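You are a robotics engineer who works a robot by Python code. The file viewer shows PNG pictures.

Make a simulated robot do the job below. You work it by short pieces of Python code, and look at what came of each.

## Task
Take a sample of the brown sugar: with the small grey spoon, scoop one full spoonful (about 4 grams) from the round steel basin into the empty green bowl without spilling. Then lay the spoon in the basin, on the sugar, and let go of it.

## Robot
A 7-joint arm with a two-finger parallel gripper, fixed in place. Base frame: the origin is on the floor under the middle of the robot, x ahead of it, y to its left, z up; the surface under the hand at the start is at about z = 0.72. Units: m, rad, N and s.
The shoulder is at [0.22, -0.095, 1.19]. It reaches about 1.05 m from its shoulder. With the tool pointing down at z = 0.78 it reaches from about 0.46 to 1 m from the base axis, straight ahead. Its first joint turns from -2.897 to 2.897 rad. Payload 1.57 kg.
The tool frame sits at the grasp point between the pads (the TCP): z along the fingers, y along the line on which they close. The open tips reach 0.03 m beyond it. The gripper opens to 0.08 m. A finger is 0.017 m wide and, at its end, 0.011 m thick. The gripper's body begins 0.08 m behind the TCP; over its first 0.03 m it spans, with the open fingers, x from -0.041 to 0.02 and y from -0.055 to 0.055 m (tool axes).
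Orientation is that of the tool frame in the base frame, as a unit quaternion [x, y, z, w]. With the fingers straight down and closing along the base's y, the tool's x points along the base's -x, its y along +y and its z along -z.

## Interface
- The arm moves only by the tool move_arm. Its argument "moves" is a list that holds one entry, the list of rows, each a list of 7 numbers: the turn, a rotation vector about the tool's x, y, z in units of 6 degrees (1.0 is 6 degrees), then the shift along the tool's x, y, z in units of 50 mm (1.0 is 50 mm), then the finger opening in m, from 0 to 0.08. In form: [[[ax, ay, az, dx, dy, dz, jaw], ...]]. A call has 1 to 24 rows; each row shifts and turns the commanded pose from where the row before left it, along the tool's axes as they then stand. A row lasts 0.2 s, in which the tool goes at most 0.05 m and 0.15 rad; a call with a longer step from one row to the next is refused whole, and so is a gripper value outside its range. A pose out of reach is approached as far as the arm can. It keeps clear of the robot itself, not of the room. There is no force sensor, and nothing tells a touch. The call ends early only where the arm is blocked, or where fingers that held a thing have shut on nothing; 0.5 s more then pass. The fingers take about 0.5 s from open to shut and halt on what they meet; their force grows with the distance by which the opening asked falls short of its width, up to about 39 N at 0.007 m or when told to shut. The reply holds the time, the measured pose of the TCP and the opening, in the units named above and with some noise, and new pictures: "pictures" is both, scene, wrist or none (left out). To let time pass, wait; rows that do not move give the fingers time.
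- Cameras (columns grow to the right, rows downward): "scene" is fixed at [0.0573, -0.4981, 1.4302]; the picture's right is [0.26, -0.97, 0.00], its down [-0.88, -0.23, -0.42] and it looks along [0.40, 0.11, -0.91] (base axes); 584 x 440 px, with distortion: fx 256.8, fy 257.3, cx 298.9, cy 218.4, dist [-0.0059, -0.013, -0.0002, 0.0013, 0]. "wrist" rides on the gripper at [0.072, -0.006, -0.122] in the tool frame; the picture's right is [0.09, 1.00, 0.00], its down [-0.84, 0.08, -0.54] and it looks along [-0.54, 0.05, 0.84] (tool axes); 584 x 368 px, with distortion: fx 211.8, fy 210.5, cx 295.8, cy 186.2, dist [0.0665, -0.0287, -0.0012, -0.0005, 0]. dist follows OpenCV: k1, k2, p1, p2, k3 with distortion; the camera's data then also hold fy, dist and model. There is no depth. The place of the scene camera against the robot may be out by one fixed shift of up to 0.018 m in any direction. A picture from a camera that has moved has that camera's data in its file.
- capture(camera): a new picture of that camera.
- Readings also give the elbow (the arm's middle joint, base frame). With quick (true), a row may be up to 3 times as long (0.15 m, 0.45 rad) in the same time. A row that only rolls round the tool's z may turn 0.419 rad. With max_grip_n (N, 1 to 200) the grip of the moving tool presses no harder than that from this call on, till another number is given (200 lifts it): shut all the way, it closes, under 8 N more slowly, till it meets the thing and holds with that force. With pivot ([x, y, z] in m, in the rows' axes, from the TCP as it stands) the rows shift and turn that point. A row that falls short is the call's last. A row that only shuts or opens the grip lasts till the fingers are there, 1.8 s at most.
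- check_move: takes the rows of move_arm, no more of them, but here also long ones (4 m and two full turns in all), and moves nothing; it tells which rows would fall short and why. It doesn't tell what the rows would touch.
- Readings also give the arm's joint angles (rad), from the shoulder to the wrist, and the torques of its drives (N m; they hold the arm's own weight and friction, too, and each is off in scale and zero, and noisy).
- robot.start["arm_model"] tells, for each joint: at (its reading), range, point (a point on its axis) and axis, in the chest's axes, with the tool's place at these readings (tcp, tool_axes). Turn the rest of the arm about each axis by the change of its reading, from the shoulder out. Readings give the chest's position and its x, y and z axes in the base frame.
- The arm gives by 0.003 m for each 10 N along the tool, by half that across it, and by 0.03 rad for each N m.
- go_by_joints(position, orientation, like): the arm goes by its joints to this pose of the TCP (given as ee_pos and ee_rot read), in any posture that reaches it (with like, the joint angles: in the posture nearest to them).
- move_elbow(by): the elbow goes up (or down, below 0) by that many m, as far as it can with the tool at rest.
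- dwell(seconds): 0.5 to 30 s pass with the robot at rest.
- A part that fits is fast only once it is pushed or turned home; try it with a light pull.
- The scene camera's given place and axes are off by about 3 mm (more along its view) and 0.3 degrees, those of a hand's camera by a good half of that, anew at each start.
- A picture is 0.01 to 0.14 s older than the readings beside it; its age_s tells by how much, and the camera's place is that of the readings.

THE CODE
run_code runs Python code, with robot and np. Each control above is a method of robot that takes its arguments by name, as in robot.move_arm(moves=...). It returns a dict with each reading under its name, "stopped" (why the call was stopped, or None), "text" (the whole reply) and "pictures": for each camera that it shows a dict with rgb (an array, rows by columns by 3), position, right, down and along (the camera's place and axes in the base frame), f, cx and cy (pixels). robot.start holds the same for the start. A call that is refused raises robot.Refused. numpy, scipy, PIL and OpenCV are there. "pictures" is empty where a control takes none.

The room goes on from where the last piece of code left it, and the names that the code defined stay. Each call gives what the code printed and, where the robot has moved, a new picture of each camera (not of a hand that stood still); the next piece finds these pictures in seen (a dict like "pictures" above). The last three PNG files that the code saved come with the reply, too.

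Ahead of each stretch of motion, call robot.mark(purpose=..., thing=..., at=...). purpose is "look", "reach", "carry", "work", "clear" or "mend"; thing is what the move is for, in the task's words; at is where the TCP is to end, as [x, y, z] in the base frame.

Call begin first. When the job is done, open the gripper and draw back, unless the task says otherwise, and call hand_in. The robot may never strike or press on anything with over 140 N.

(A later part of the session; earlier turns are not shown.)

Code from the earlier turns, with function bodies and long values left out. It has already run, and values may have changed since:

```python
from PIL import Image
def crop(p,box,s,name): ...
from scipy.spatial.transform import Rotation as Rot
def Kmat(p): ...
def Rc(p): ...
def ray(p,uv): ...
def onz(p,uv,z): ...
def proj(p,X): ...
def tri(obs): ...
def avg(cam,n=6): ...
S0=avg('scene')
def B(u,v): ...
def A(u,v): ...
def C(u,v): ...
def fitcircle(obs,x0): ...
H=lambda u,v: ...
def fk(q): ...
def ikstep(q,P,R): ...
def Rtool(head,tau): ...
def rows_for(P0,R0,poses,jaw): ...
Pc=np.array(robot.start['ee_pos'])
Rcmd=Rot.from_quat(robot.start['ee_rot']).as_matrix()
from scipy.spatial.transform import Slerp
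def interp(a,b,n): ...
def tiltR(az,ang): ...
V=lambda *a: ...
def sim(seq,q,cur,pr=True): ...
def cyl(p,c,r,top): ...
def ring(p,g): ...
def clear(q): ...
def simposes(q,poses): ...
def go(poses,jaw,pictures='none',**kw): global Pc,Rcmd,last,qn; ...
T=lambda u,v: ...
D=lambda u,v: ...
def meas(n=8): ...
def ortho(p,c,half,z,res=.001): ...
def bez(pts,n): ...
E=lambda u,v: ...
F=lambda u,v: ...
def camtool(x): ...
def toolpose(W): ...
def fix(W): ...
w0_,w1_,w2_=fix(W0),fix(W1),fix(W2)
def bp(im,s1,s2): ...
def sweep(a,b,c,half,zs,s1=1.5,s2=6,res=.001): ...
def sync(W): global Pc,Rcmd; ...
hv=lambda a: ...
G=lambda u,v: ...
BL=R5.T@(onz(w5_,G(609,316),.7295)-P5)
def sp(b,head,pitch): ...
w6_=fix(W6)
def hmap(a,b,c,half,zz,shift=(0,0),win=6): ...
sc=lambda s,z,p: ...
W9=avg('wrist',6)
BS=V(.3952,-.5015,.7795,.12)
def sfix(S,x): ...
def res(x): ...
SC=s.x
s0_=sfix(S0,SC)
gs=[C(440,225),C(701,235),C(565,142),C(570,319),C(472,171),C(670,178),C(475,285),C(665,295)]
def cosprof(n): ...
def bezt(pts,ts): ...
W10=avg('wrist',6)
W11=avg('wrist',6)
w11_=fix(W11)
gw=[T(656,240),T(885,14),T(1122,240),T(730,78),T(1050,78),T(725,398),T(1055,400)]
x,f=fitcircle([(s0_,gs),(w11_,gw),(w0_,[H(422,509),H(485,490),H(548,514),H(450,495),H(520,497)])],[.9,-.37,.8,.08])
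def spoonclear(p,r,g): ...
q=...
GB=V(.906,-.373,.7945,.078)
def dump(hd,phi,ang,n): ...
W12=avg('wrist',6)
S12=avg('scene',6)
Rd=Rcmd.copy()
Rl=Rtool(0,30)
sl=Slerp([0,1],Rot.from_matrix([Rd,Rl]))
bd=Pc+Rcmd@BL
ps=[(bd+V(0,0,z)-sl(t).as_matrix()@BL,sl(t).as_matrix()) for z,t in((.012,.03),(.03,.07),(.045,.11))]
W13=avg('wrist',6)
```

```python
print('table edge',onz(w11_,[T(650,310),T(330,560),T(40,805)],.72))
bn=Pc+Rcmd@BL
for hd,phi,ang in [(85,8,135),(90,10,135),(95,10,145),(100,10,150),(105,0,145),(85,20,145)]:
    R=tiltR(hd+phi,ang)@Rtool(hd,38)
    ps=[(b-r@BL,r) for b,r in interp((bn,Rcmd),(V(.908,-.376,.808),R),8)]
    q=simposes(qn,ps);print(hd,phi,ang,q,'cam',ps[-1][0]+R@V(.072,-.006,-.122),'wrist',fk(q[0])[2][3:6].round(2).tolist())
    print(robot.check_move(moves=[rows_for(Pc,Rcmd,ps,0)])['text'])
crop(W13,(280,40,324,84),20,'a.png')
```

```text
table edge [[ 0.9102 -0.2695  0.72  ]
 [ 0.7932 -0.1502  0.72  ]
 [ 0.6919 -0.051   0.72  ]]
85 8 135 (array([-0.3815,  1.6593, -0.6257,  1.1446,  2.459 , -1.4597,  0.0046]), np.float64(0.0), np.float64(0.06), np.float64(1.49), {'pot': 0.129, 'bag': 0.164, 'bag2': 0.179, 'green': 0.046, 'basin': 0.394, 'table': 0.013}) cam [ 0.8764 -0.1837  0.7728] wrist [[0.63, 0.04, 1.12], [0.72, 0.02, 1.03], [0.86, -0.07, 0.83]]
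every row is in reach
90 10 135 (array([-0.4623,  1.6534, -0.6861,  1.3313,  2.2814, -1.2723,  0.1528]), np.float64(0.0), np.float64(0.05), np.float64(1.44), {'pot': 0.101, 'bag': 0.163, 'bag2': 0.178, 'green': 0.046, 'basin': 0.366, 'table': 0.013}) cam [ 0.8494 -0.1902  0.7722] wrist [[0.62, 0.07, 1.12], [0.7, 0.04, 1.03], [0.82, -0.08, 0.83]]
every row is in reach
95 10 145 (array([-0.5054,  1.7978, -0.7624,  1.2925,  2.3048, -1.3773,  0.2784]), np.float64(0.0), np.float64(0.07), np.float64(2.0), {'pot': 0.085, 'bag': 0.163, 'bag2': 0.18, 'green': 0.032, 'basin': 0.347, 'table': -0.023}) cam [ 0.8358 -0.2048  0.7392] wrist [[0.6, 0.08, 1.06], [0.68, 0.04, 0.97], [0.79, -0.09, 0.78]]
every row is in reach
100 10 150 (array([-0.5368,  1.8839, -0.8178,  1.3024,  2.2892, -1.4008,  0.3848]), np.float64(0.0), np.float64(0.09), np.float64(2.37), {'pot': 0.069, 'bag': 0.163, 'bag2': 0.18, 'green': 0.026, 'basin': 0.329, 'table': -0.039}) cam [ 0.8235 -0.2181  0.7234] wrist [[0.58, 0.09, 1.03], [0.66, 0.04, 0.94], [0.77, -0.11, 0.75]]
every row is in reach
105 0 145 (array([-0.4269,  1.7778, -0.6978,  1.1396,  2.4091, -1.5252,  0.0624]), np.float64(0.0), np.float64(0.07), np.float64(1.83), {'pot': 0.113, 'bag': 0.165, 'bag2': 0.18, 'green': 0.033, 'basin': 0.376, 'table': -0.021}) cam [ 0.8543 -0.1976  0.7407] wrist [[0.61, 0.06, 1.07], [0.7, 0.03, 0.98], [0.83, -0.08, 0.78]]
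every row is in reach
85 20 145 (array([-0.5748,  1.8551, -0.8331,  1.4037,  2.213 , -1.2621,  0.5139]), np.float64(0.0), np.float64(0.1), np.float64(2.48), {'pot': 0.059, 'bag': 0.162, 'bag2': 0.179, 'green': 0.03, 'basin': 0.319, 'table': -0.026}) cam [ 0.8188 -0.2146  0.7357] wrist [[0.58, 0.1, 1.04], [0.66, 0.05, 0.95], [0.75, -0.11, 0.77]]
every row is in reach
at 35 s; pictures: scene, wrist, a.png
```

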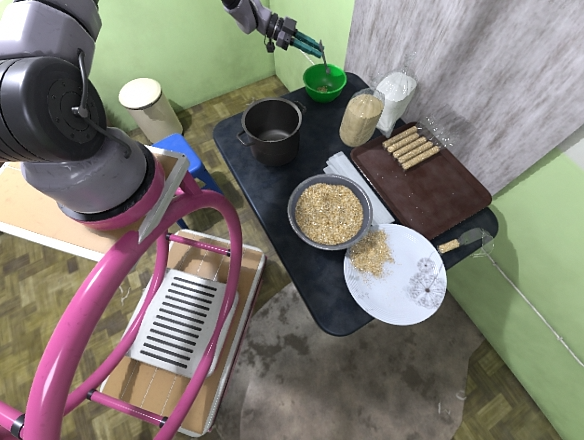

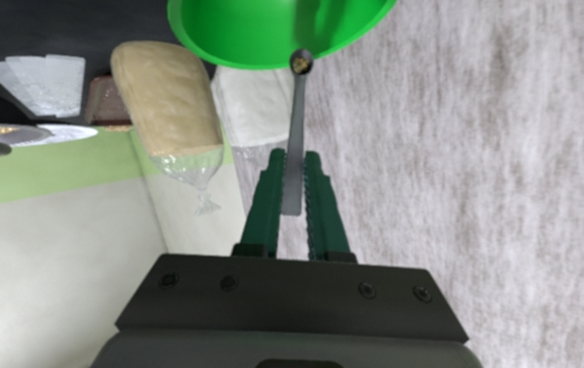

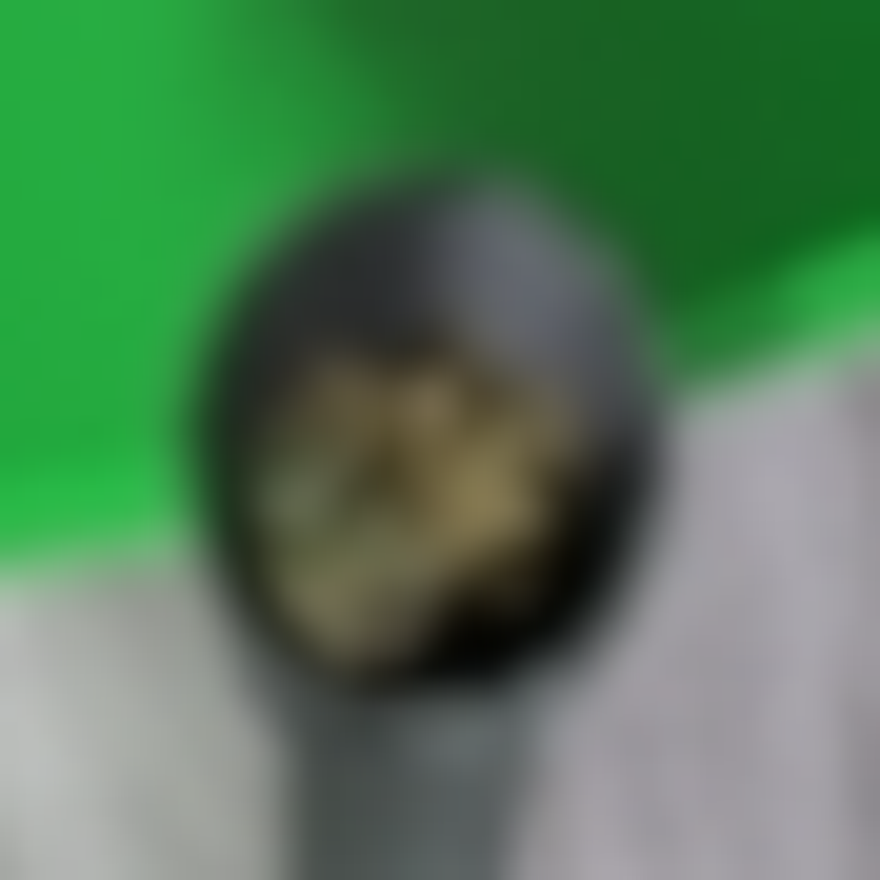

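```python
R=tiltR(88,138)@Rtool(80,38);e=V(.908,-.374,.81)
s_=Slerp([0,1],Rot.from_matrix([Rcmd,R]))
ps=[(bn+(e-bn)*t-s_(t).as_matrix()@BL,s_(t).as_matrix()) for t in(.14,.35,.57,.79,1)]
print(simposes(qn,ps),ps[-1][0]+R@V(.072,-.006,-.122))
print(robot.check_move(moves=[rows_for(Pc,Rcmd,ps,0)])['text'])
robot.mark(purpose='work',thing='pour the spoonful into the green bowl',at=ps[-1][0].tolist())
r=go(ps,0.0)
W14=avg('wrist',6);S14=avg('scene',6)
crop(W14,(220,0,390,150),7,'a.png');crop(S14,(200,0,400,160),6,'c.png')
```

```text
(array([-0.3346,  1.7204, -0.6184,  0.9679,  2.5937, -1.6487, -0.0363]), np.float64(0.0), np.float64(0.14), np.float64(1.96), {'pot': 0.141, 'bag': 0.165, 'bag2': 0.181, 'green': 0.045, 'basin': 0.4, 'table': 0.004}) [ 0.8932 -0.1817  0.7647]
every row is in reach
rows 5 max turn 0.129 max shift 0.0133
stopped None pos [0.9014, -0.2904, 0.8552] err [ 0.0034 -0.0015 -0.0022] rot err [ 0.0029  0.0014 -0.0075] gap 0.0141 
q [-0.307  1.712 -0.569  0.949  2.562 -1.689 -0.017] tq [-0.46, -34.16, -7.78, -4.77, -0.65, -0.92, -0.23] elbow [0.633, 0.0133, 1.0913]
at 36 s; pictures: scene, wrist, a.png, c.png
```

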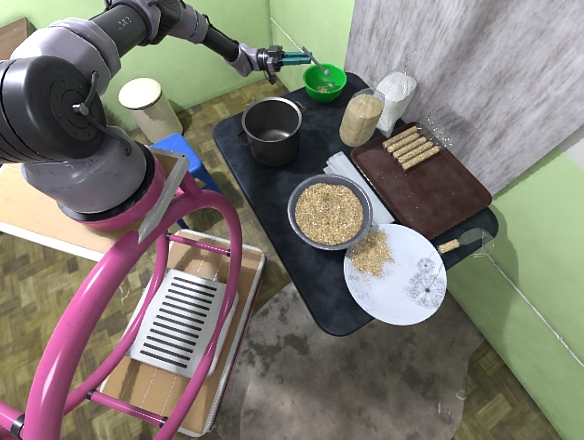

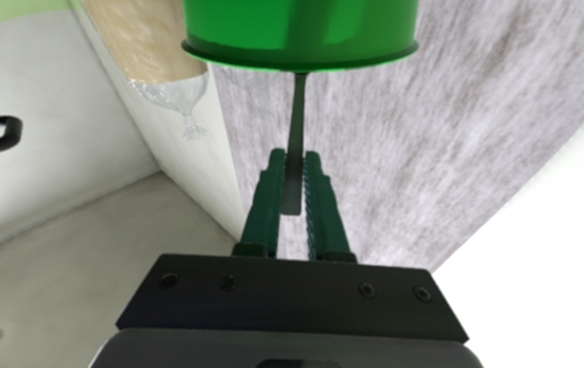

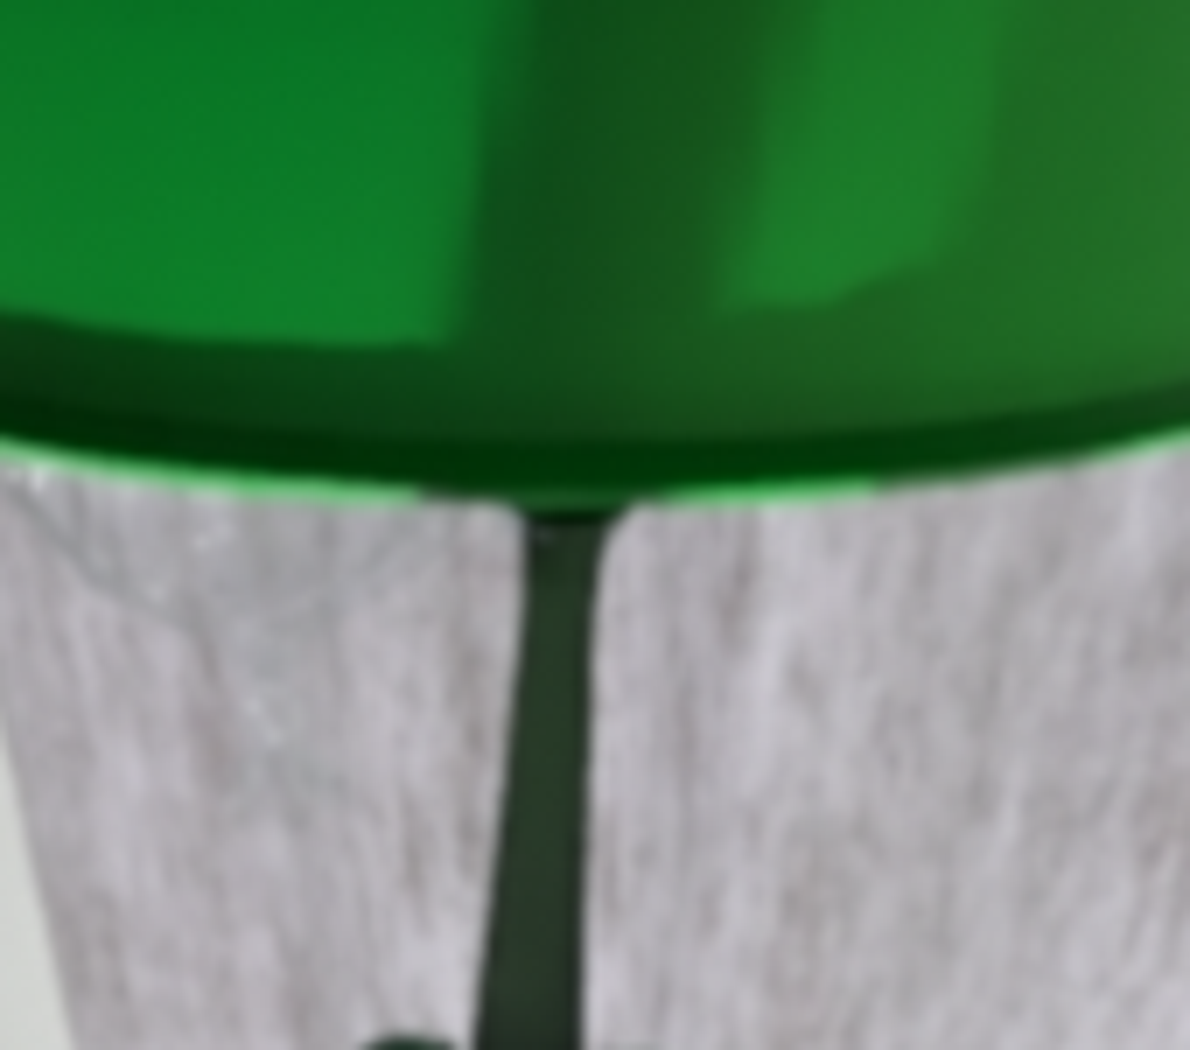

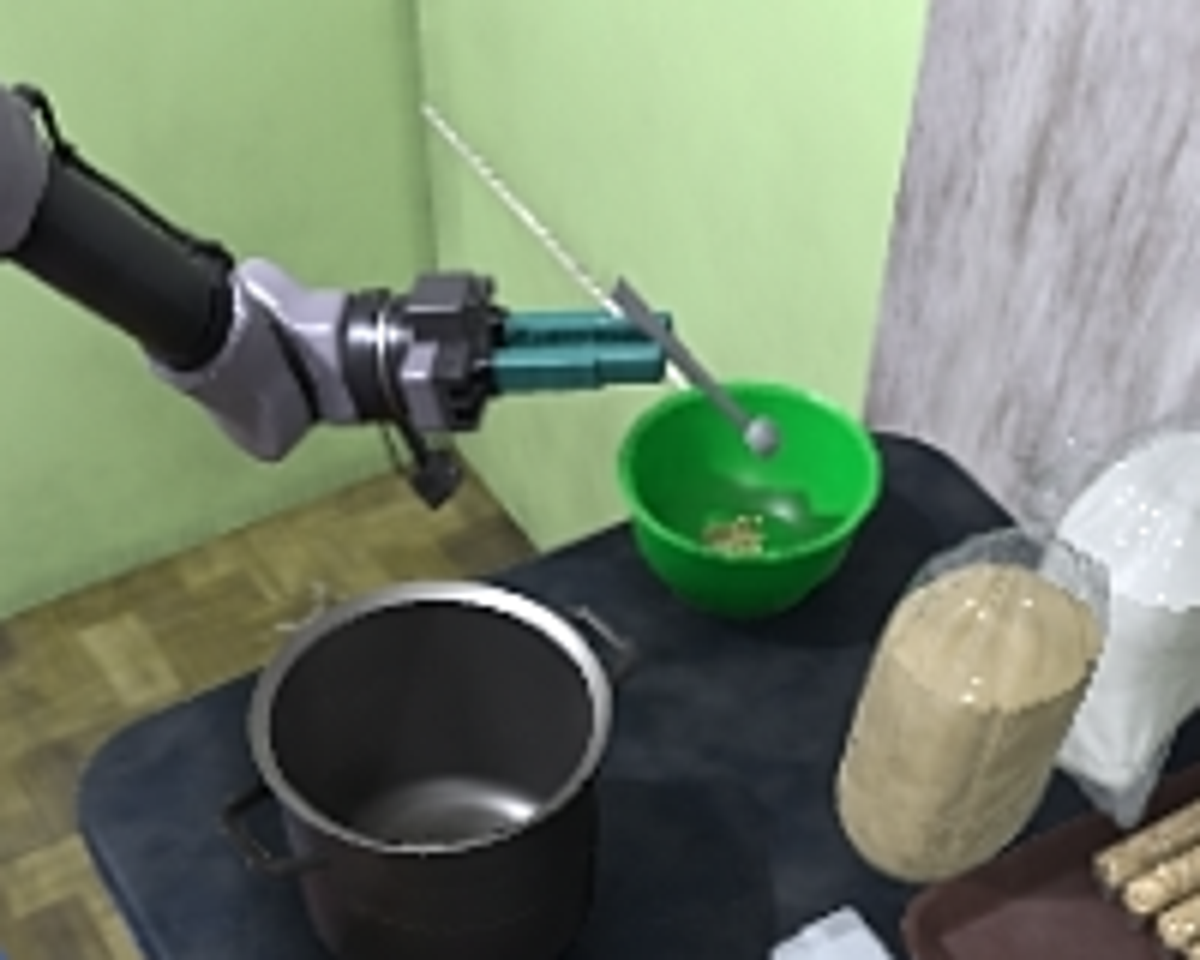

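```python
ps=[(Pc+V(0,0,z),Rcmd) for z in(.02,.04)]
robot.mark(purpose='work',thing='pour the spoonful into the green bowl',at=ps[-1][0].tolist())
r=go(ps,0.0)
W15=avg('wrist',6)
crop(np.clip(W15['rgb'].astype(float)*2,0,255).astype(np.uint8),(270,30,334,94),14,'a.png')
```

```text
rows 2 max turn 0.0 max shift 0.02
stopped None pos [0.9011, -0.2905, 0.8945] err [ 0.0031 -0.0016 -0.0029] rot err [ 0.0027  0.0018 -0.0035] gap 0.0141 
q [-0.333  1.62  -0.572  1.066  2.524 -1.649 -0.021] tq [-0.46, -34.05, -8.16, -4.68, -0.5, -0.96, -0.16] elbow [0.6362, 0.0267, 1.1348]
at 37 s; pictures: scene, wrist, a.png
```

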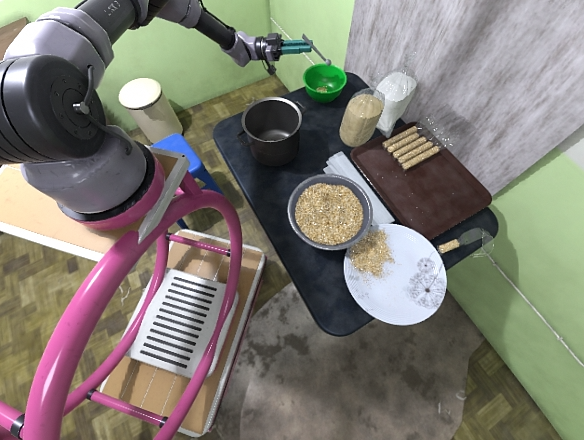

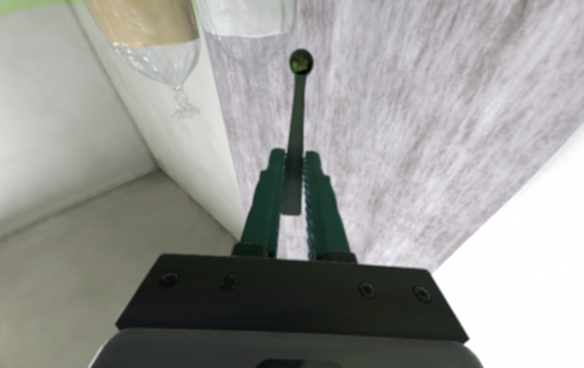

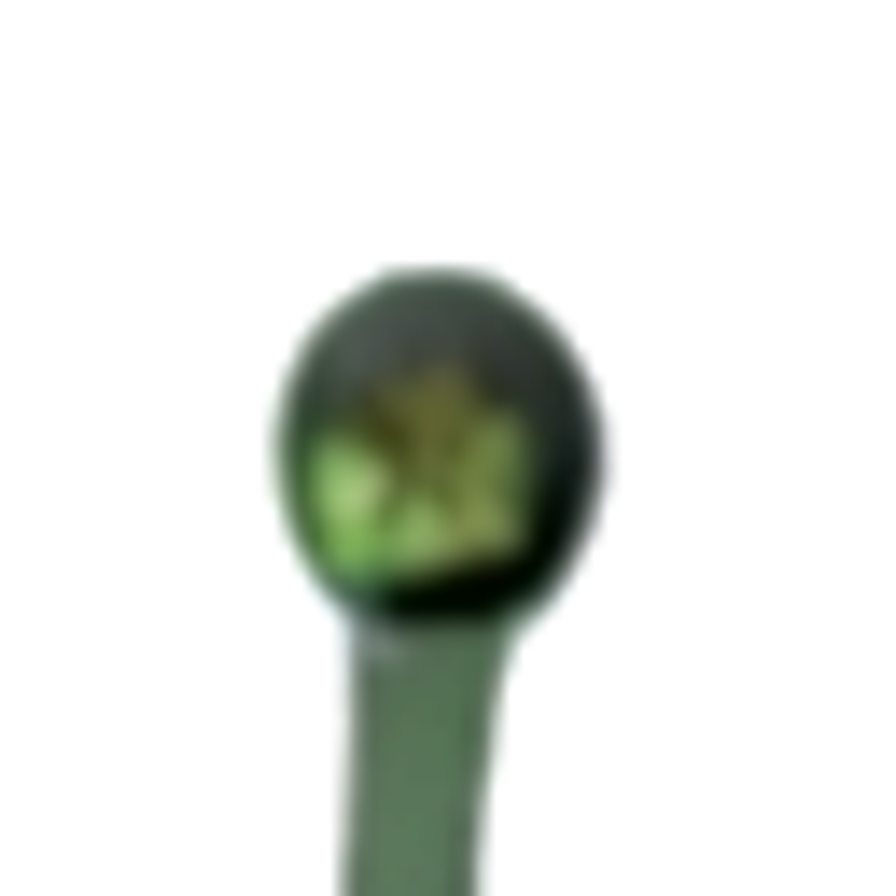

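```python
ps=[(Pc+V(0,0,z),Rcmd) for z in(-.048,-.005,-.048,-.005,-.048,-.01)]
robot.mark(purpose='work',thing='shake the last sugar into the green bowl',at=ps[-1][0].tolist())
r=go(ps,0.0,quick=True)
W16=avg('wrist',6);S16=avg('scene',6)
crop(np.clip(W16['rgb'].astype(float)*2,0,255).astype(np.uint8),(270,30,334,94),14,'a.png');crop(S16,(290,50,360,110),14,'c.png')
```

```text
rows 6 max turn 0.0 max shift 0.048
stopped None pos [0.8997, -0.29, 0.8859] err [ 0.0017 -0.0011 -0.0015] rot err [ 0.0039  0.0026 -0.0065] gap 0.014 
q [-0.298  1.62  -0.508  1.044  2.485 -1.703  0.017] tq [0.0, -33.11, -7.8, -5.17, -0.32, -0.97, -0.14] elbow [0.6382, 0.0146, 1.1318]
at 39 s; pictures: scene, wrist, a.png, c.png
```

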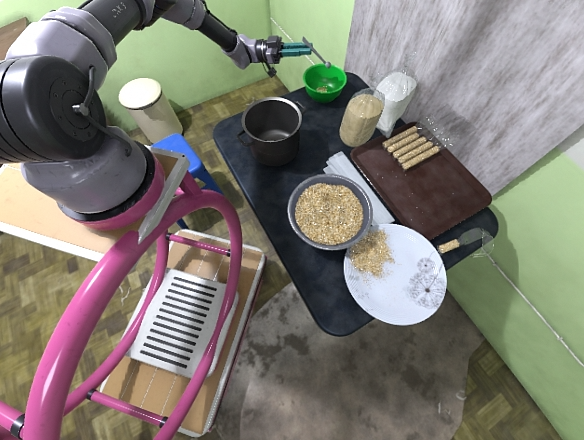

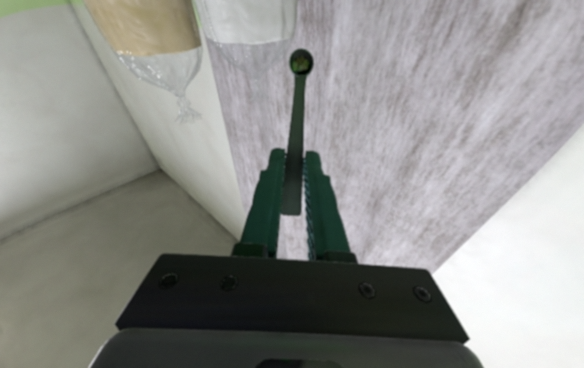

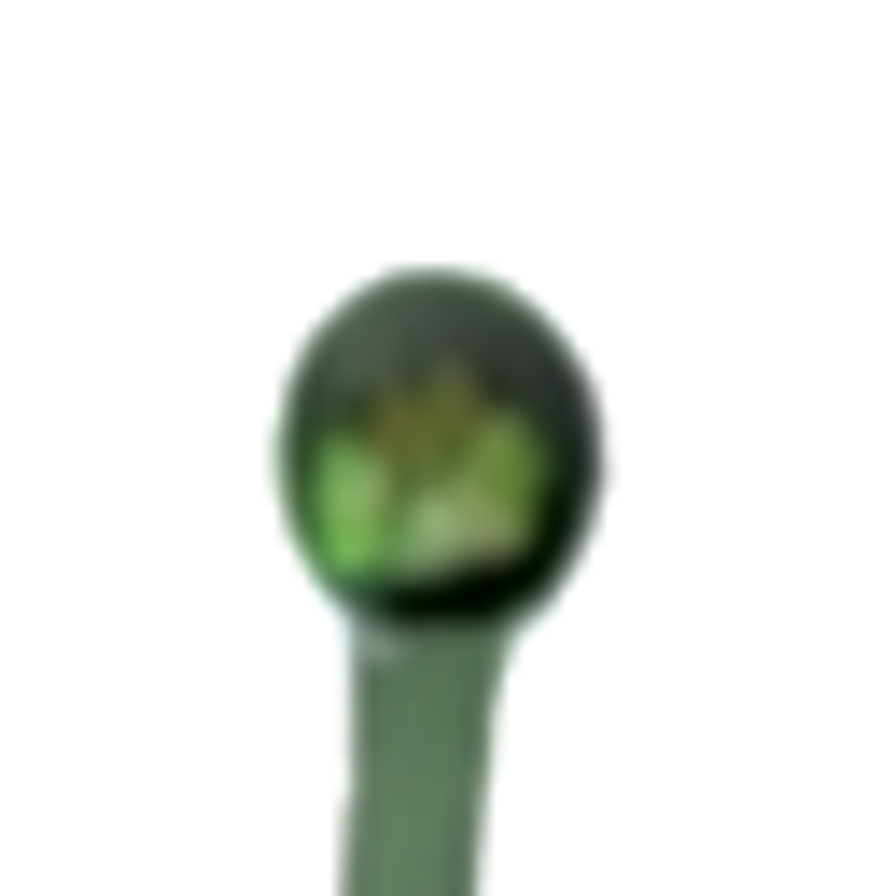

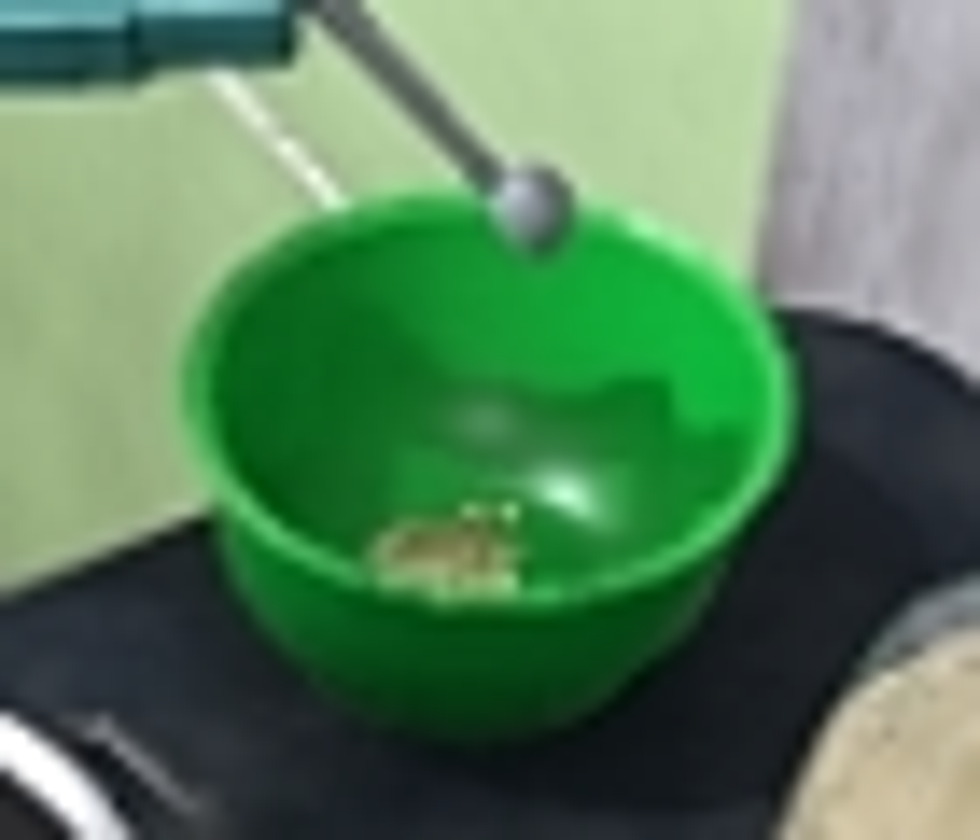

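```python
def trap(n,k=3):
    w=np.minimum(1,np.minimum(np.arange(1,n+1),np.arange(n,0,-1))/k);return np.minimum(1,np.cumsum(w)/w.sum())
bn=Pc+Rcmd@BL;Rl=Rtool(0,25);e=V(.885,-.382,.835)
s_=Slerp([0,.15,1],Rot.from_matrix([Rcmd,Rd,Rl]))
ps=[(bn+(e-bn)*t*t-s_(t).as_matrix()@BL,s_(t).as_matrix()) for t in trap(20,2)]
print(simposes(qn,ps))
print(robot.check_move(moves=[rows_for(Pc,Rcmd,ps,0)])['text'])
a=np.array(rows_for(Pc,Rcmd,ps,0));mt=np.radians(6*np.linalg.norm(a[:,:3],axis=1));print(mt)
if mt.max()>.149: ps=[(bn+(e-bn)*t*t-s_(t).as_matrix()@BL,s_(t).as_matrix()) for t in trap(23,2)]
robot.mark(purpose='carry',thing='small grey spoon',at=ps[-1][0].tolist())
r=go(ps,0.0)
W17=avg('wrist',8);S17=avg('scene',6)
crop(W17,(200,0,400,170),7,'a.png');crop(W17,(0,0,584,368),3,'b.png')
```

```text
(array([ 0.7962,  0.9607,  0.342 ,  1.8096,  2.678 , -0.0544, -0.1587]), np.float64(0.0), np.float64(0.17), np.float64(6.15), {'pot': 0.088, 'bag': 0.024, 'bag2': 0.104, 'green': 0.054, 'basin': 0.269, 'table': 0.049})
every row is in reach
[0.072  0.1441 0.1441 0.1239 0.1361 0.1361 0.1361 0.1361 0.1361 0.1361 0.1361 0.1361 0.1361 0.1361 0.1361 0.1361 0.1361 0.1361 0.1361 0.0681]
rows 20 max turn 0.144 max shift 0.0142
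stopped None pos [0.7987, -0.383, 0.8749] err [ 0.002  -0.0007 -0.0025] rot err [ 0.0037  0.0007 -0.0074] gap 0.0141 
q [ 0.803  0.965  0.358  1.81   2.396 -0.063  0.131] tq [0.37, -29.54, 3.43, -6.58, 0.14, 0.24, -0.15] elbow [0.492, -0.3571, 1.4035]
at 48 s; pictures: scene, wrist, a.png, b.png
```

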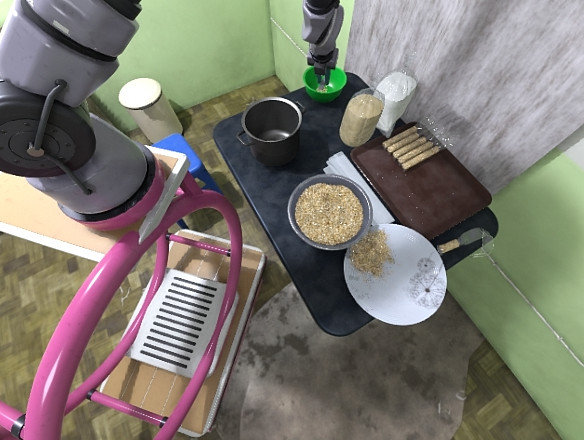

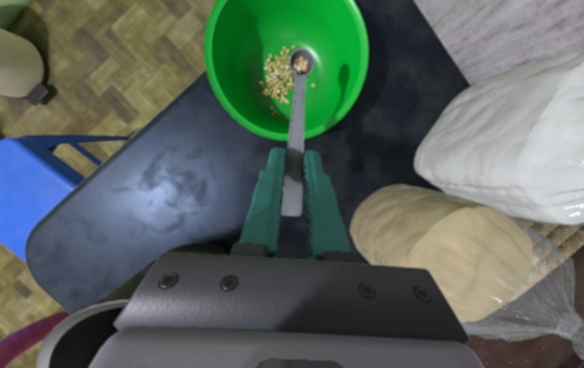

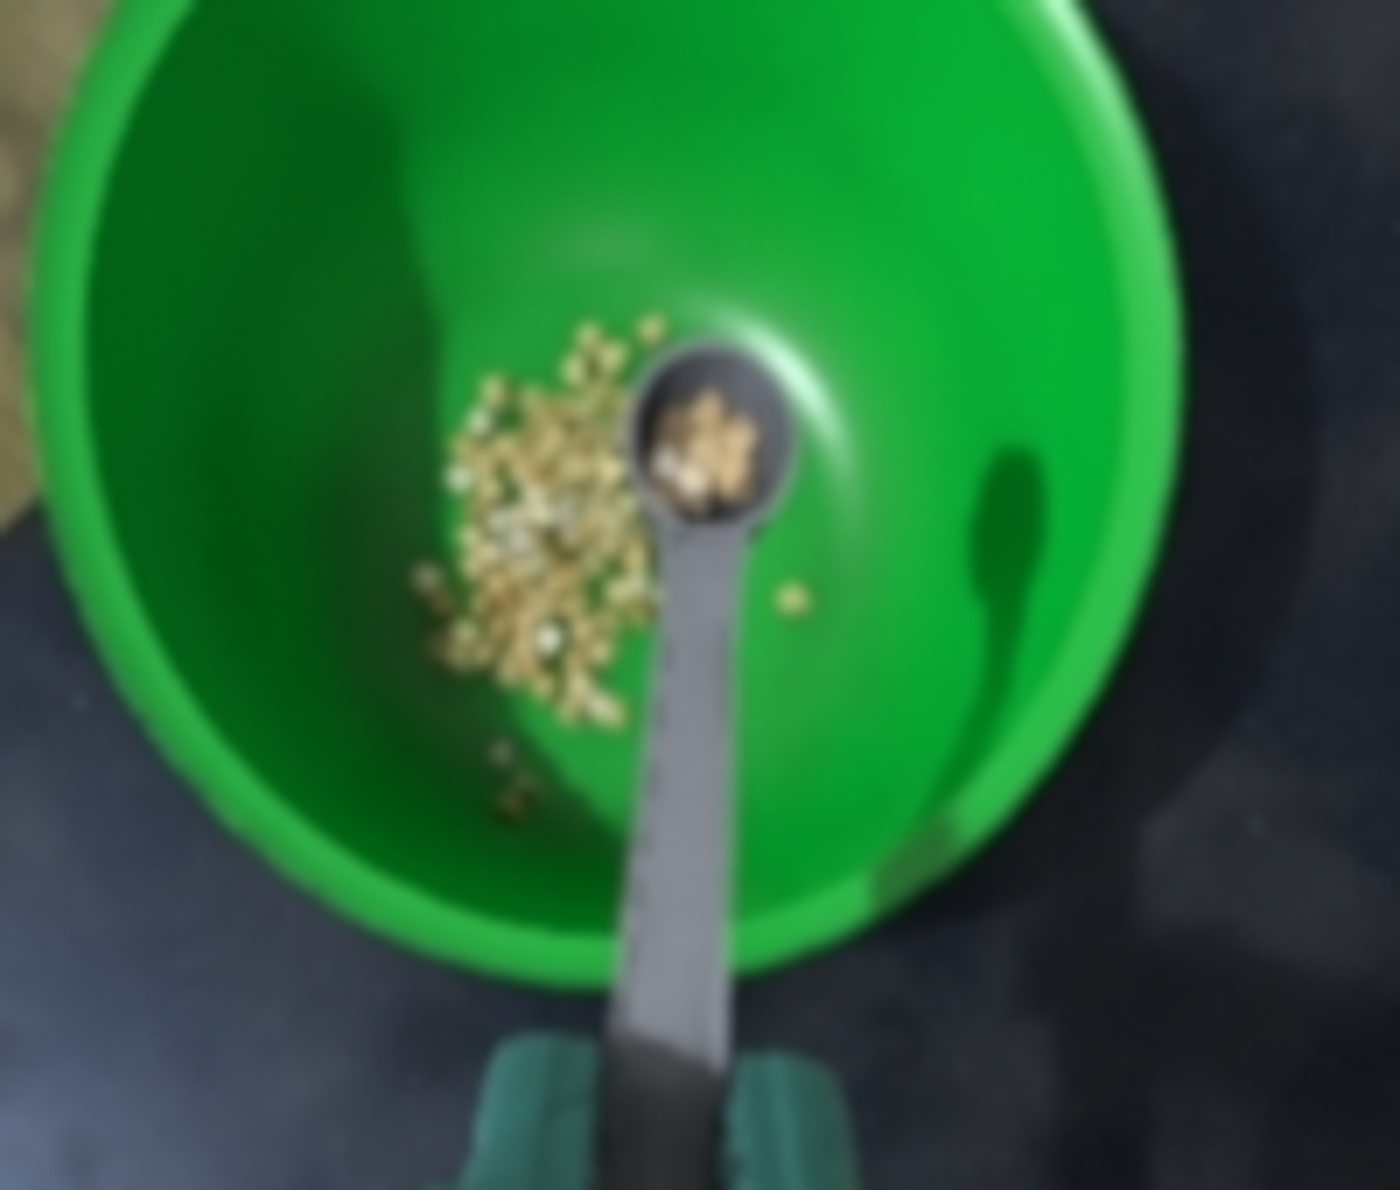

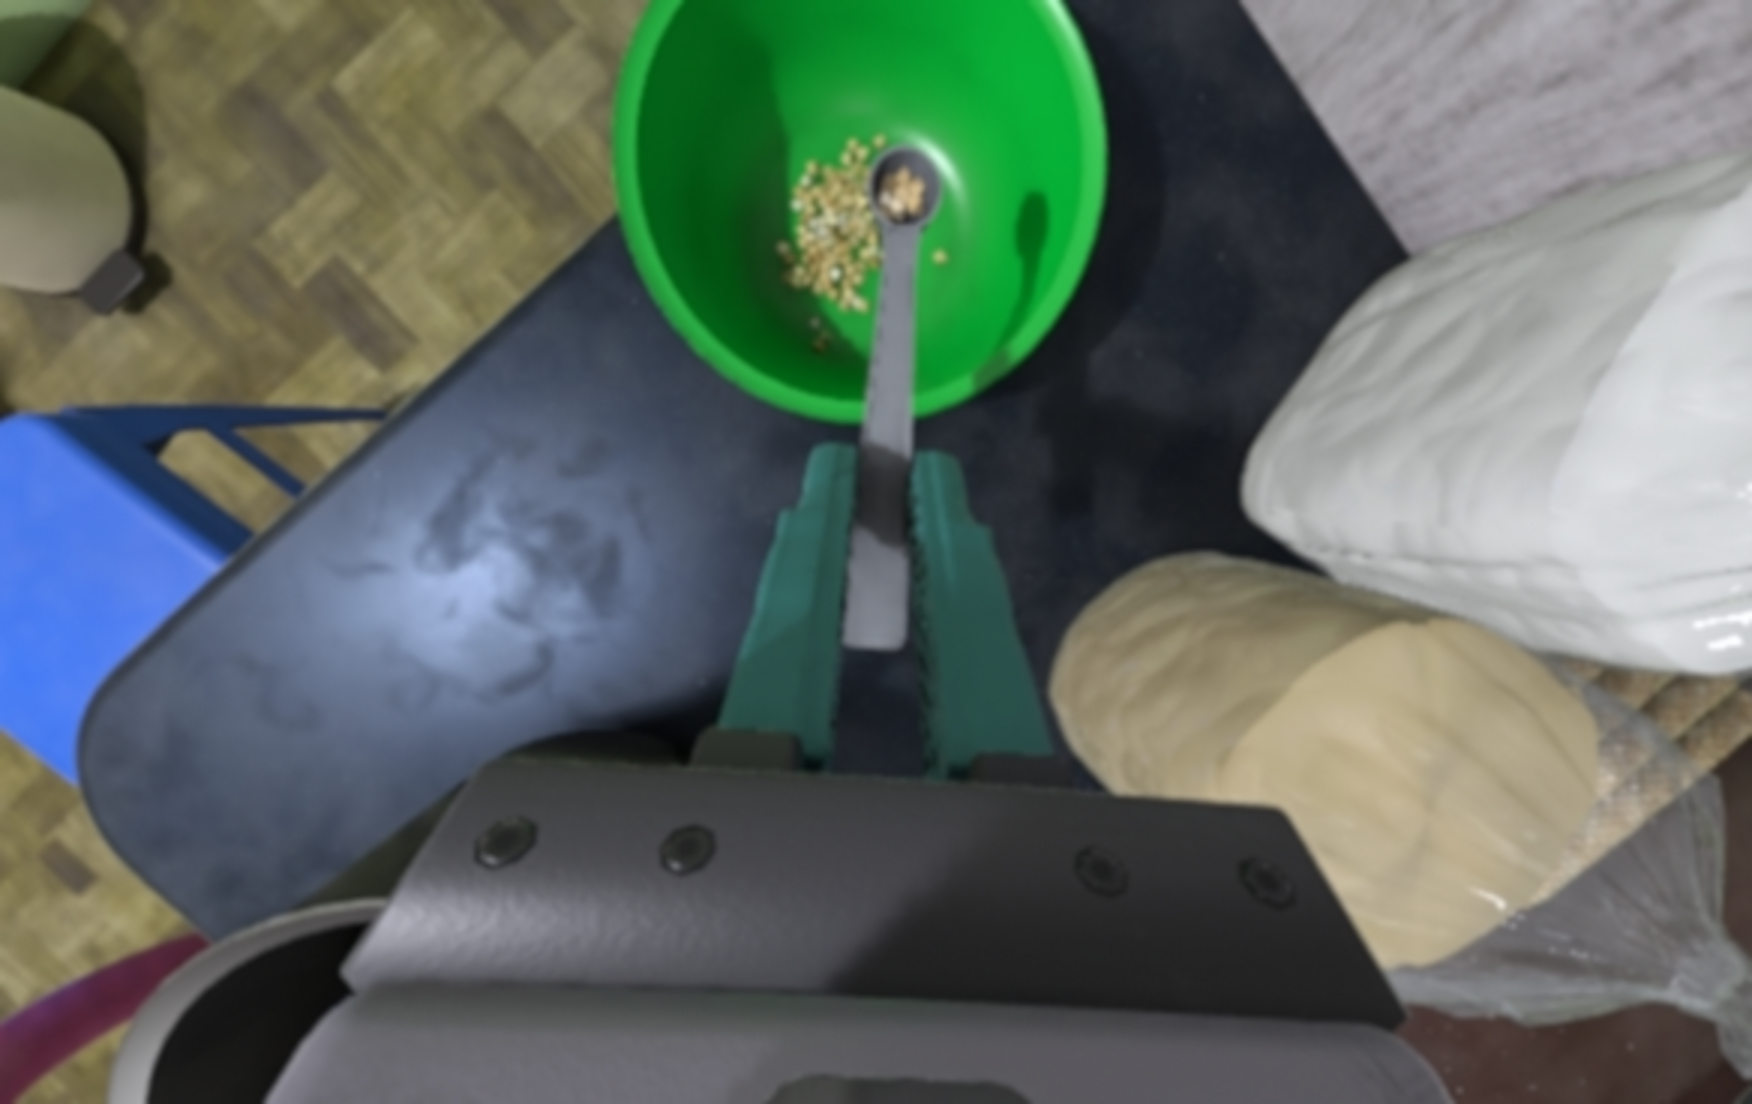

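```python
w9_,w10_=fix(W9),fix(W10)
zz=np.arange(.74,.785,.0005)
sh=lambda s:(-s*.45,s*.89)
best=max(((hmap(w9_,w10_,(.39,-.5),.08,zz[::2],sh(s))[1][20:140,20:140].mean(),s) for s in np.arange(-.003,.0031,.001)));print(best)
Z,Cc=hmap(w9_,w10_,(.39,-.5),.1,zz,sh(best[1]),5)
print('x    ',[int(round(x*1000)) for x in np.arange(.29,.49,.001)[10::10]])
for i in range(20,190,10):print('%.2f'%(-.4-i*.001),' '.join('%4d'%(round(z*1000)) if c>.5 else '   .' for z,c in zip(Z[i,10::10],Cc[i,10::10])))
Z2,C2=hmap(w6_,w10_,(.39,-.5),.1,zz,(0,0),5)
for i in range(20,190,10):print('%.2f'%(-.4-i*.001),' '.join('%4d'%(round(z*1000)) if c>.5 else '   .' for z,c in zip(Z2[i,10::10],C2[i,10::10])))
Image.fromarray(np.hstack([ortho(p,(.39,-.5),.12,.762,.0004) for p in (w9_,w10_,sfix(S17,SC))])).save('a.png')
w17_=fix(W17);o=ortho(w17_,GB,.06,.725,.0005).astype(float)
m=(o[...,0]>.7*o[...,1])&(o[...,0]>o[...,2]*1.15)&(o[...,0]>60);print('sugar area mm2',m.sum()*.25)
```

```text
(np.float32(0.29959068), np.float64(0.0))
x     [300, 310, 320, 330, 340, 350, 360, 370, 380, 390, 400, 410, 420, 430, 440, 450, 460, 470, 480]
-0.42  740  755  765  770  756  757  757  755  754  757  757  754  755  758  760  760  760  778  778
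-0.43  745  758  772  753  754  757  757  756  757  759  758  756  756  758  761  761  761  761  779
-0.44  759  781  755  754  754  757  757  758  761  761  758  756  756  759  761  762  762  761  760
-0.45    .    .    .    .    .    .  757    .    .    .    .  756  756  761  763  762  762  761  760
-0.46    .    .    .    .    .    .    .    .    .    .    .    .    .    .  766  766  763  761  759
-0.47    .    .    .    .    .    .    .    .    .    .    .    .    .    .    .  771    .    .    .
-0.48    .    .    .    .    .    .    .    .    .    .    .    .    .    .    .    .    .    .    .
-0.49    .    .    .    .    .    .    .    .    .    .    .    .    .    .    .    .    .    .    .
-0.50    .    .    .    .    .    .    .    .    .    .    .    .    .    .    .    .    .    .    .
-0.51    .    .    .    .    .    .    .    .    .    .    .    .    .    .    .  762  766  763  759
-0.52    .    .    .    .    .    .    .    .    .    .    .    .    .    .    .  760  758  758  758
-0.53    .    .    .    .    .    .    .    .    .    .    .    .    .    .  756  756  758  758  757
-0.54    .    .    .    .    .    .    .    .    .    .    .    .    .  752  758  757  758  759    .
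-0.55    .    .    .    .    .    .    .    .    .    .  753  750  751  757    .  757  759  761  761
-0.56    .    .    .    .    .    .    .    .    .  755  751  750  757  758  759  760  760  759  759
-0.57    .    .    .    .    .    .    .  761  760  755  751  751  755  757  758  760  759  757  757
-0.58    .    .    .    .  760  759  760  760  759  757  753  751  754  756  758  757  757  756  775
-0.42  778  777  776  779  752  758  759    .    .    .    .    .    .    .    .    .    .    .    .
-0.43  777  777  778  754  756  758  759    .    .  760    .    .    .    .    .    .    .    .    .
-0.44  774  777    .  754  755  756  758    .    .    .    .    .    .    .    .    .    .    .    .
-0.45    .    .    .    .    .    .    .    .    .    .    .    .    .    .    .    .    .    .    .
-0.46    .    .    .    .    .    .    .    .    .    .    .    .    .    .    .    .    .    .    .
-0.47    .    .    .    .    .    .    .    .    .    .    .    .    .    .    .    .    .    .    .
-0.48    .    .    .    .    .    .    .    .    .    .    .    .    .    .    .    .    .    .    .
-0.49    .    .    .    .    .    .    .    .    .    .    .    .    .    .    .    .    .    .    .
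-0.50    .    .  755  755  755    .    .    .    .    .  758    .    .    .    .    .    .    .    .
-0.51    .  755  754    .    .    .    .    .    .    .    .    .    .    .    .    .    .    .    .
-0.52    .    .    .    .    .    .    .    .    .    .    .    .    .    .    .    .    .    .    .
-0.53    .    .    .    .    .    .    .    .    .    .    .    .    .    .  757    .    .    .    .
-0.54    .  741    .    .    .    .    .    .    .    .    .    .    .  753  758    .    .    .    .
-0.55    .  740    .    .    .    .    .    .    .    .    .    .    .  758    .  759    .    .    .
-0.56    .    .    .    .    .    .    .    .    .  755  752  751  758  760    .    .    .    .    .
-0.57    .    .    .    .    .    .    .  761  760    .  752  752  755  757  759  761  760    .    .
-0.58    .    .    .    .    .    .    .    .  760    .  753  752  755    .    .  760  759    .    .
sugar area mm2 2052.0
at 48 s; pictures: a.png
```

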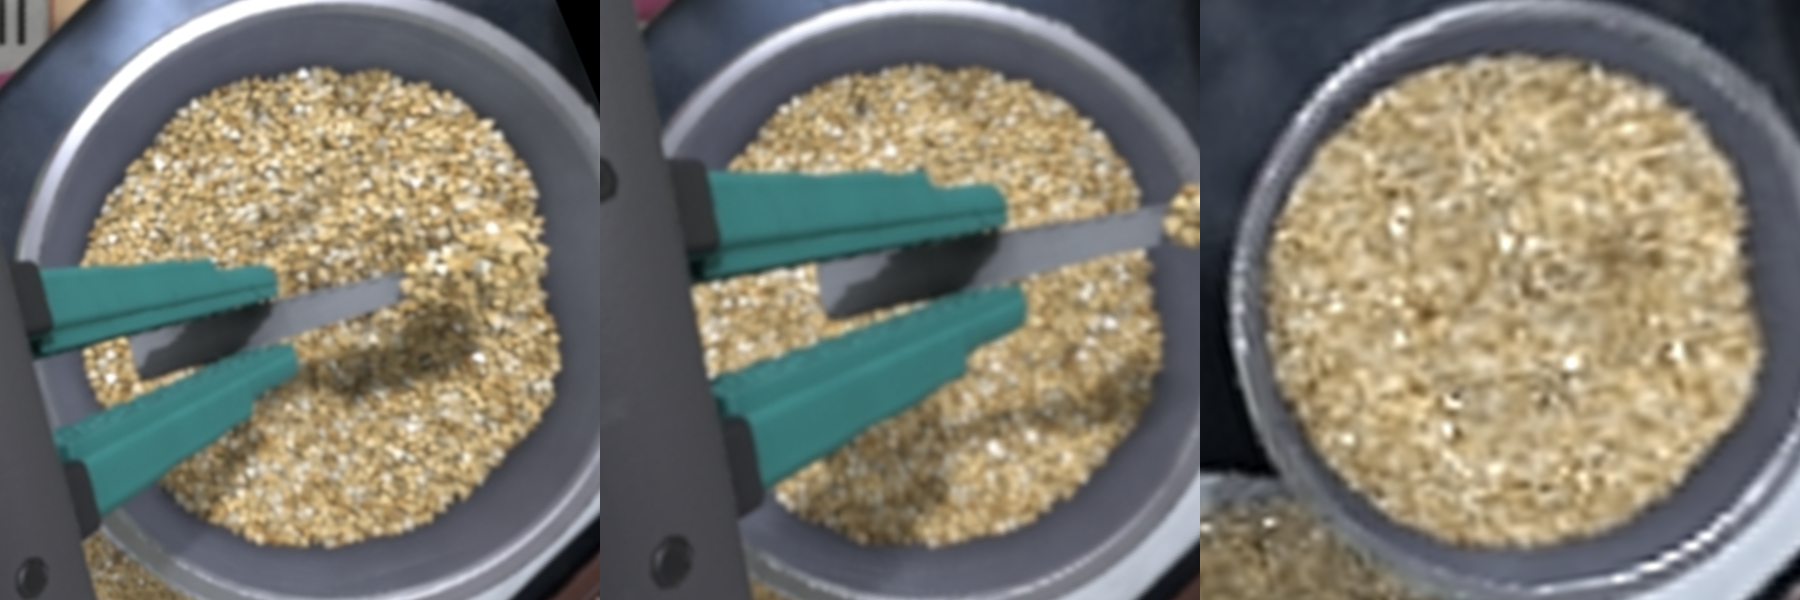

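```python
bn=Pc+Rcmd@BL;e=V(.451,-.527,.786)
ts=trap(17,4)
ps=[sp(b,5*t,-15+12*min(1,1.3*t)) for b,t in zip(bezt([bn,V(.80,-.35,.93),V(.56,-.40,.92),V(.455,-.52,.87),e],ts),ts)]
ps+=[sp(V(.451,-.527,z),5,-3) for z in(.778,.772,.769)]
print(simposes(qn,ps),min(spoonclear(p,r,BS) for p,r in ps),min(cyl(p+r@x,V(.603,-.272),.125,.86) for p,r in ps for x in(BL,V(-.0346,0,0))))
print(robot.check_move(moves=[rows_for(Pc,Rcmd,ps,0)])['text'])
o=simposes(qn,ps)[4]
if o['pot']>.02 and o['bag']>.015:
    robot.mark(purpose='carry',thing='small grey spoon onto the sugar in the basin',at=ps[-1][0].tolist())
    r=go(ps,0.0)
    W18=avg('wrist',6)
    crop(W18,(200,10,400,230),6,'a.png')
```

```text
(array([ 1.7619,  1.1057,  0.2177,  2.0309,  1.1606,  0.5322, -0.0253]), np.float64(0.0001), np.float64(0.17), np.float64(5.11), {'pot': 0.044, 'bag': 0.029, 'bag2': 0.11, 'green': 0.062, 'basin': 0.045, 'table': 0.04}) 0.034316824806303464 0.04434893805599489
every row is in reach
rows 20 max turn 0.02 max shift 0.0394
stopped None pos [0.3571, -0.5342, 0.7914] err [ 0.0009  0.0014 -0.0007] rot err [-0.0015  0.0022 -0.0012] gap 0.0141 
q [ 1.763  1.103  0.22   2.044  1.189  0.525 -0.051] tq [-0.21, -27.7, 2.55, -0.97, 0.14, 0.3, -0.19] elbow [0.1496, -0.4958, 1.3516]
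at 56 s; pictures: scene, wrist, a.png
```

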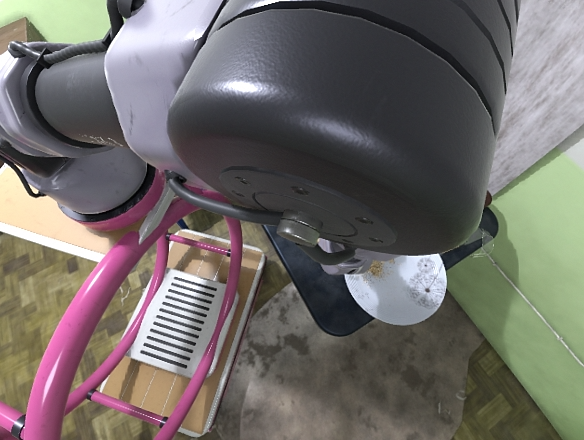

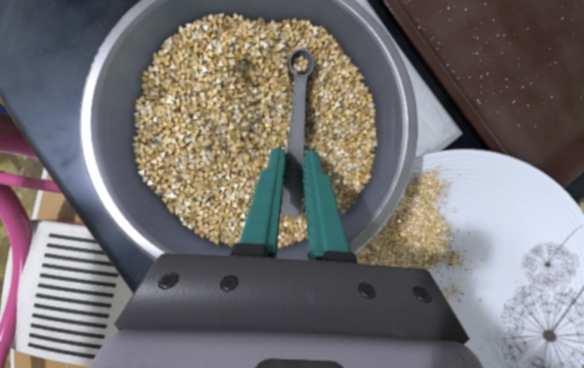

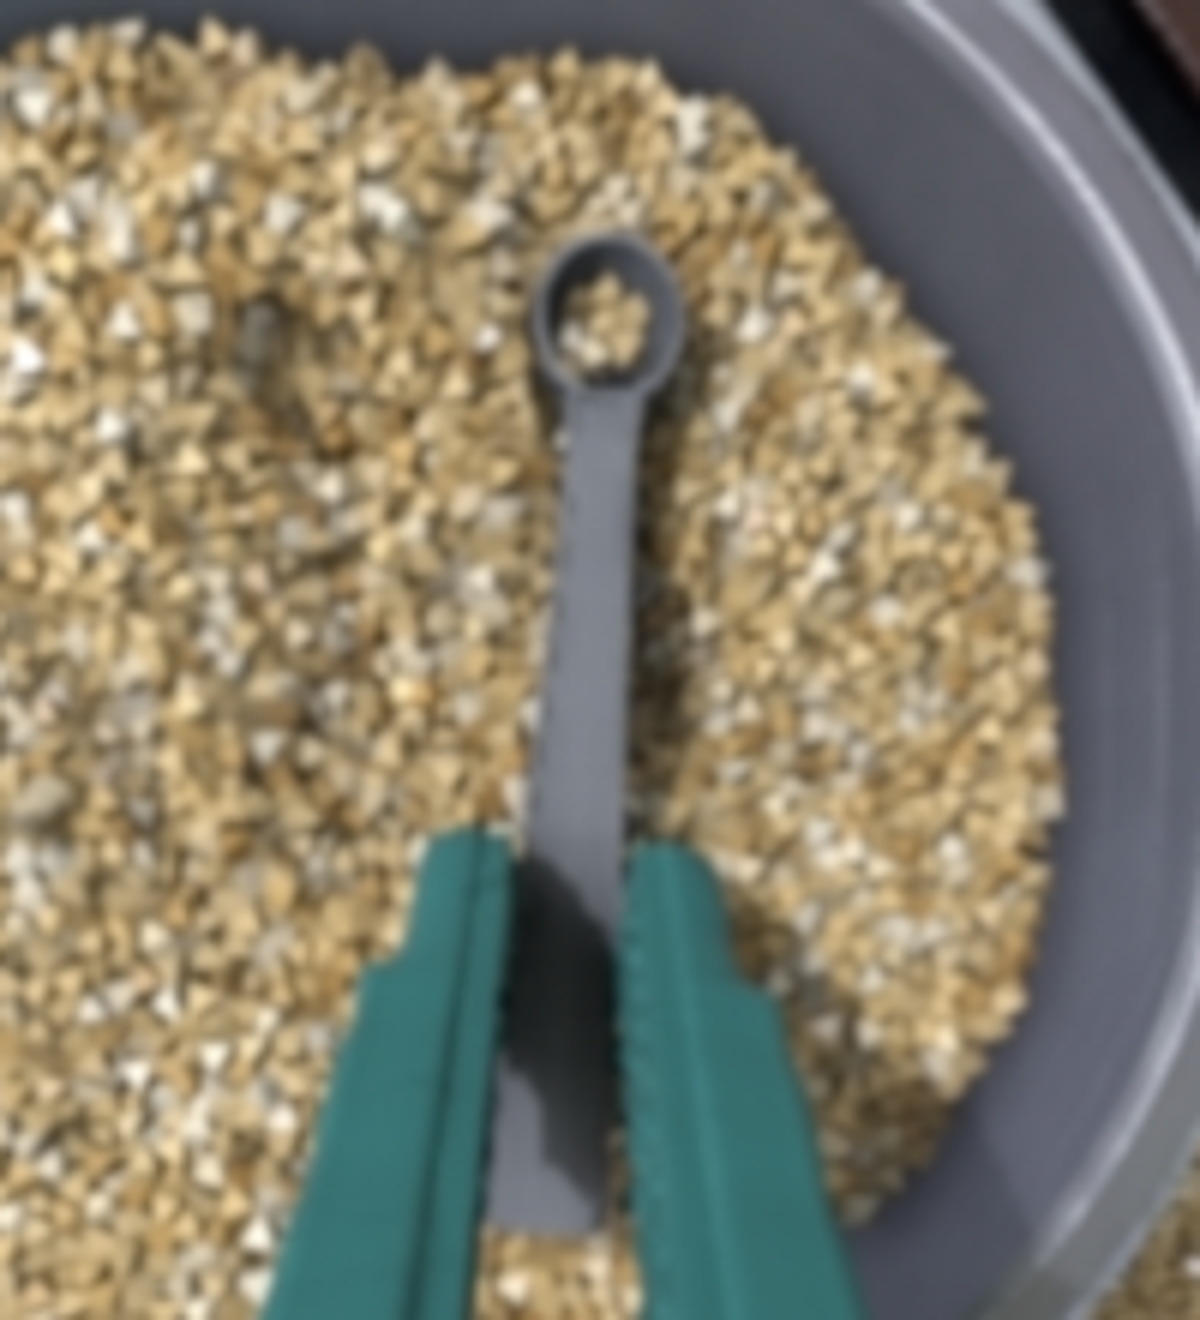

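```python
P0=Pc.copy()
ps=[(P0,Rcmd),(P0+V(0,0,.008),Rtool(5,36)),(P0+V(0,0,.024),Rtool(6,33)),(P0+V(.002,.004,.048),Rtool(8,29)),(P0+V(.008,.016,.075),Rtool(10,25)),(P0+V(.016,.036,.10),Rtool(12,22)),(P0+V(.024,.06,.12),Rtool(14,20)),(P0+V(.028,.075,.128),Rtool(15,19))]
q=qn;ds=[]
for p,r_ in ps:
    q,_=ikstep(q,p,r_);ds.append(np.linalg.norm(fk(q)[2][3]-S0['position']))
print(np.round(ds,3))
if min(ds)>ds[0]-.003:
    robot.mark(purpose='clear',thing='small grey spoon',at=ps[-1][0].tolist())
    r=go(ps,[.028,.028,.032,.045,.06,.07,.08,.08])
    W19=avg('wrist',6);S19=avg('scene',6)
    crop(W19,(130,20,470,270),4,'a.png')
    Image.fromarray(np.hstack([S0['rgb'][40:350,200:510],S19['rgb'][40:350,200:510]])).resize((1860,930),Image.BICUBIC).save('b.png')
```

```text
[0.126 0.124 0.132 0.156 0.19  0.223 0.251 0.263]
rows 8 max turn 0.078 max shift 0.033
stopped None pos [0.3849, -0.4597, 0.9195] err [ 0.0007  0.0009 -0.0006] rot err [ 0.0044  0.0082 -0.0027] gap 0.0798 
q [1.354 0.66  0.03  2.334 1.005 0.401 0.367] tq [-0.32, -22.19, -0.33, -3.32, 0.22, 0.21, -0.01] elbow [0.2854, -0.3846, 1.5089]
at 59 s; pictures: scene, wrist, a.png, b.png
```

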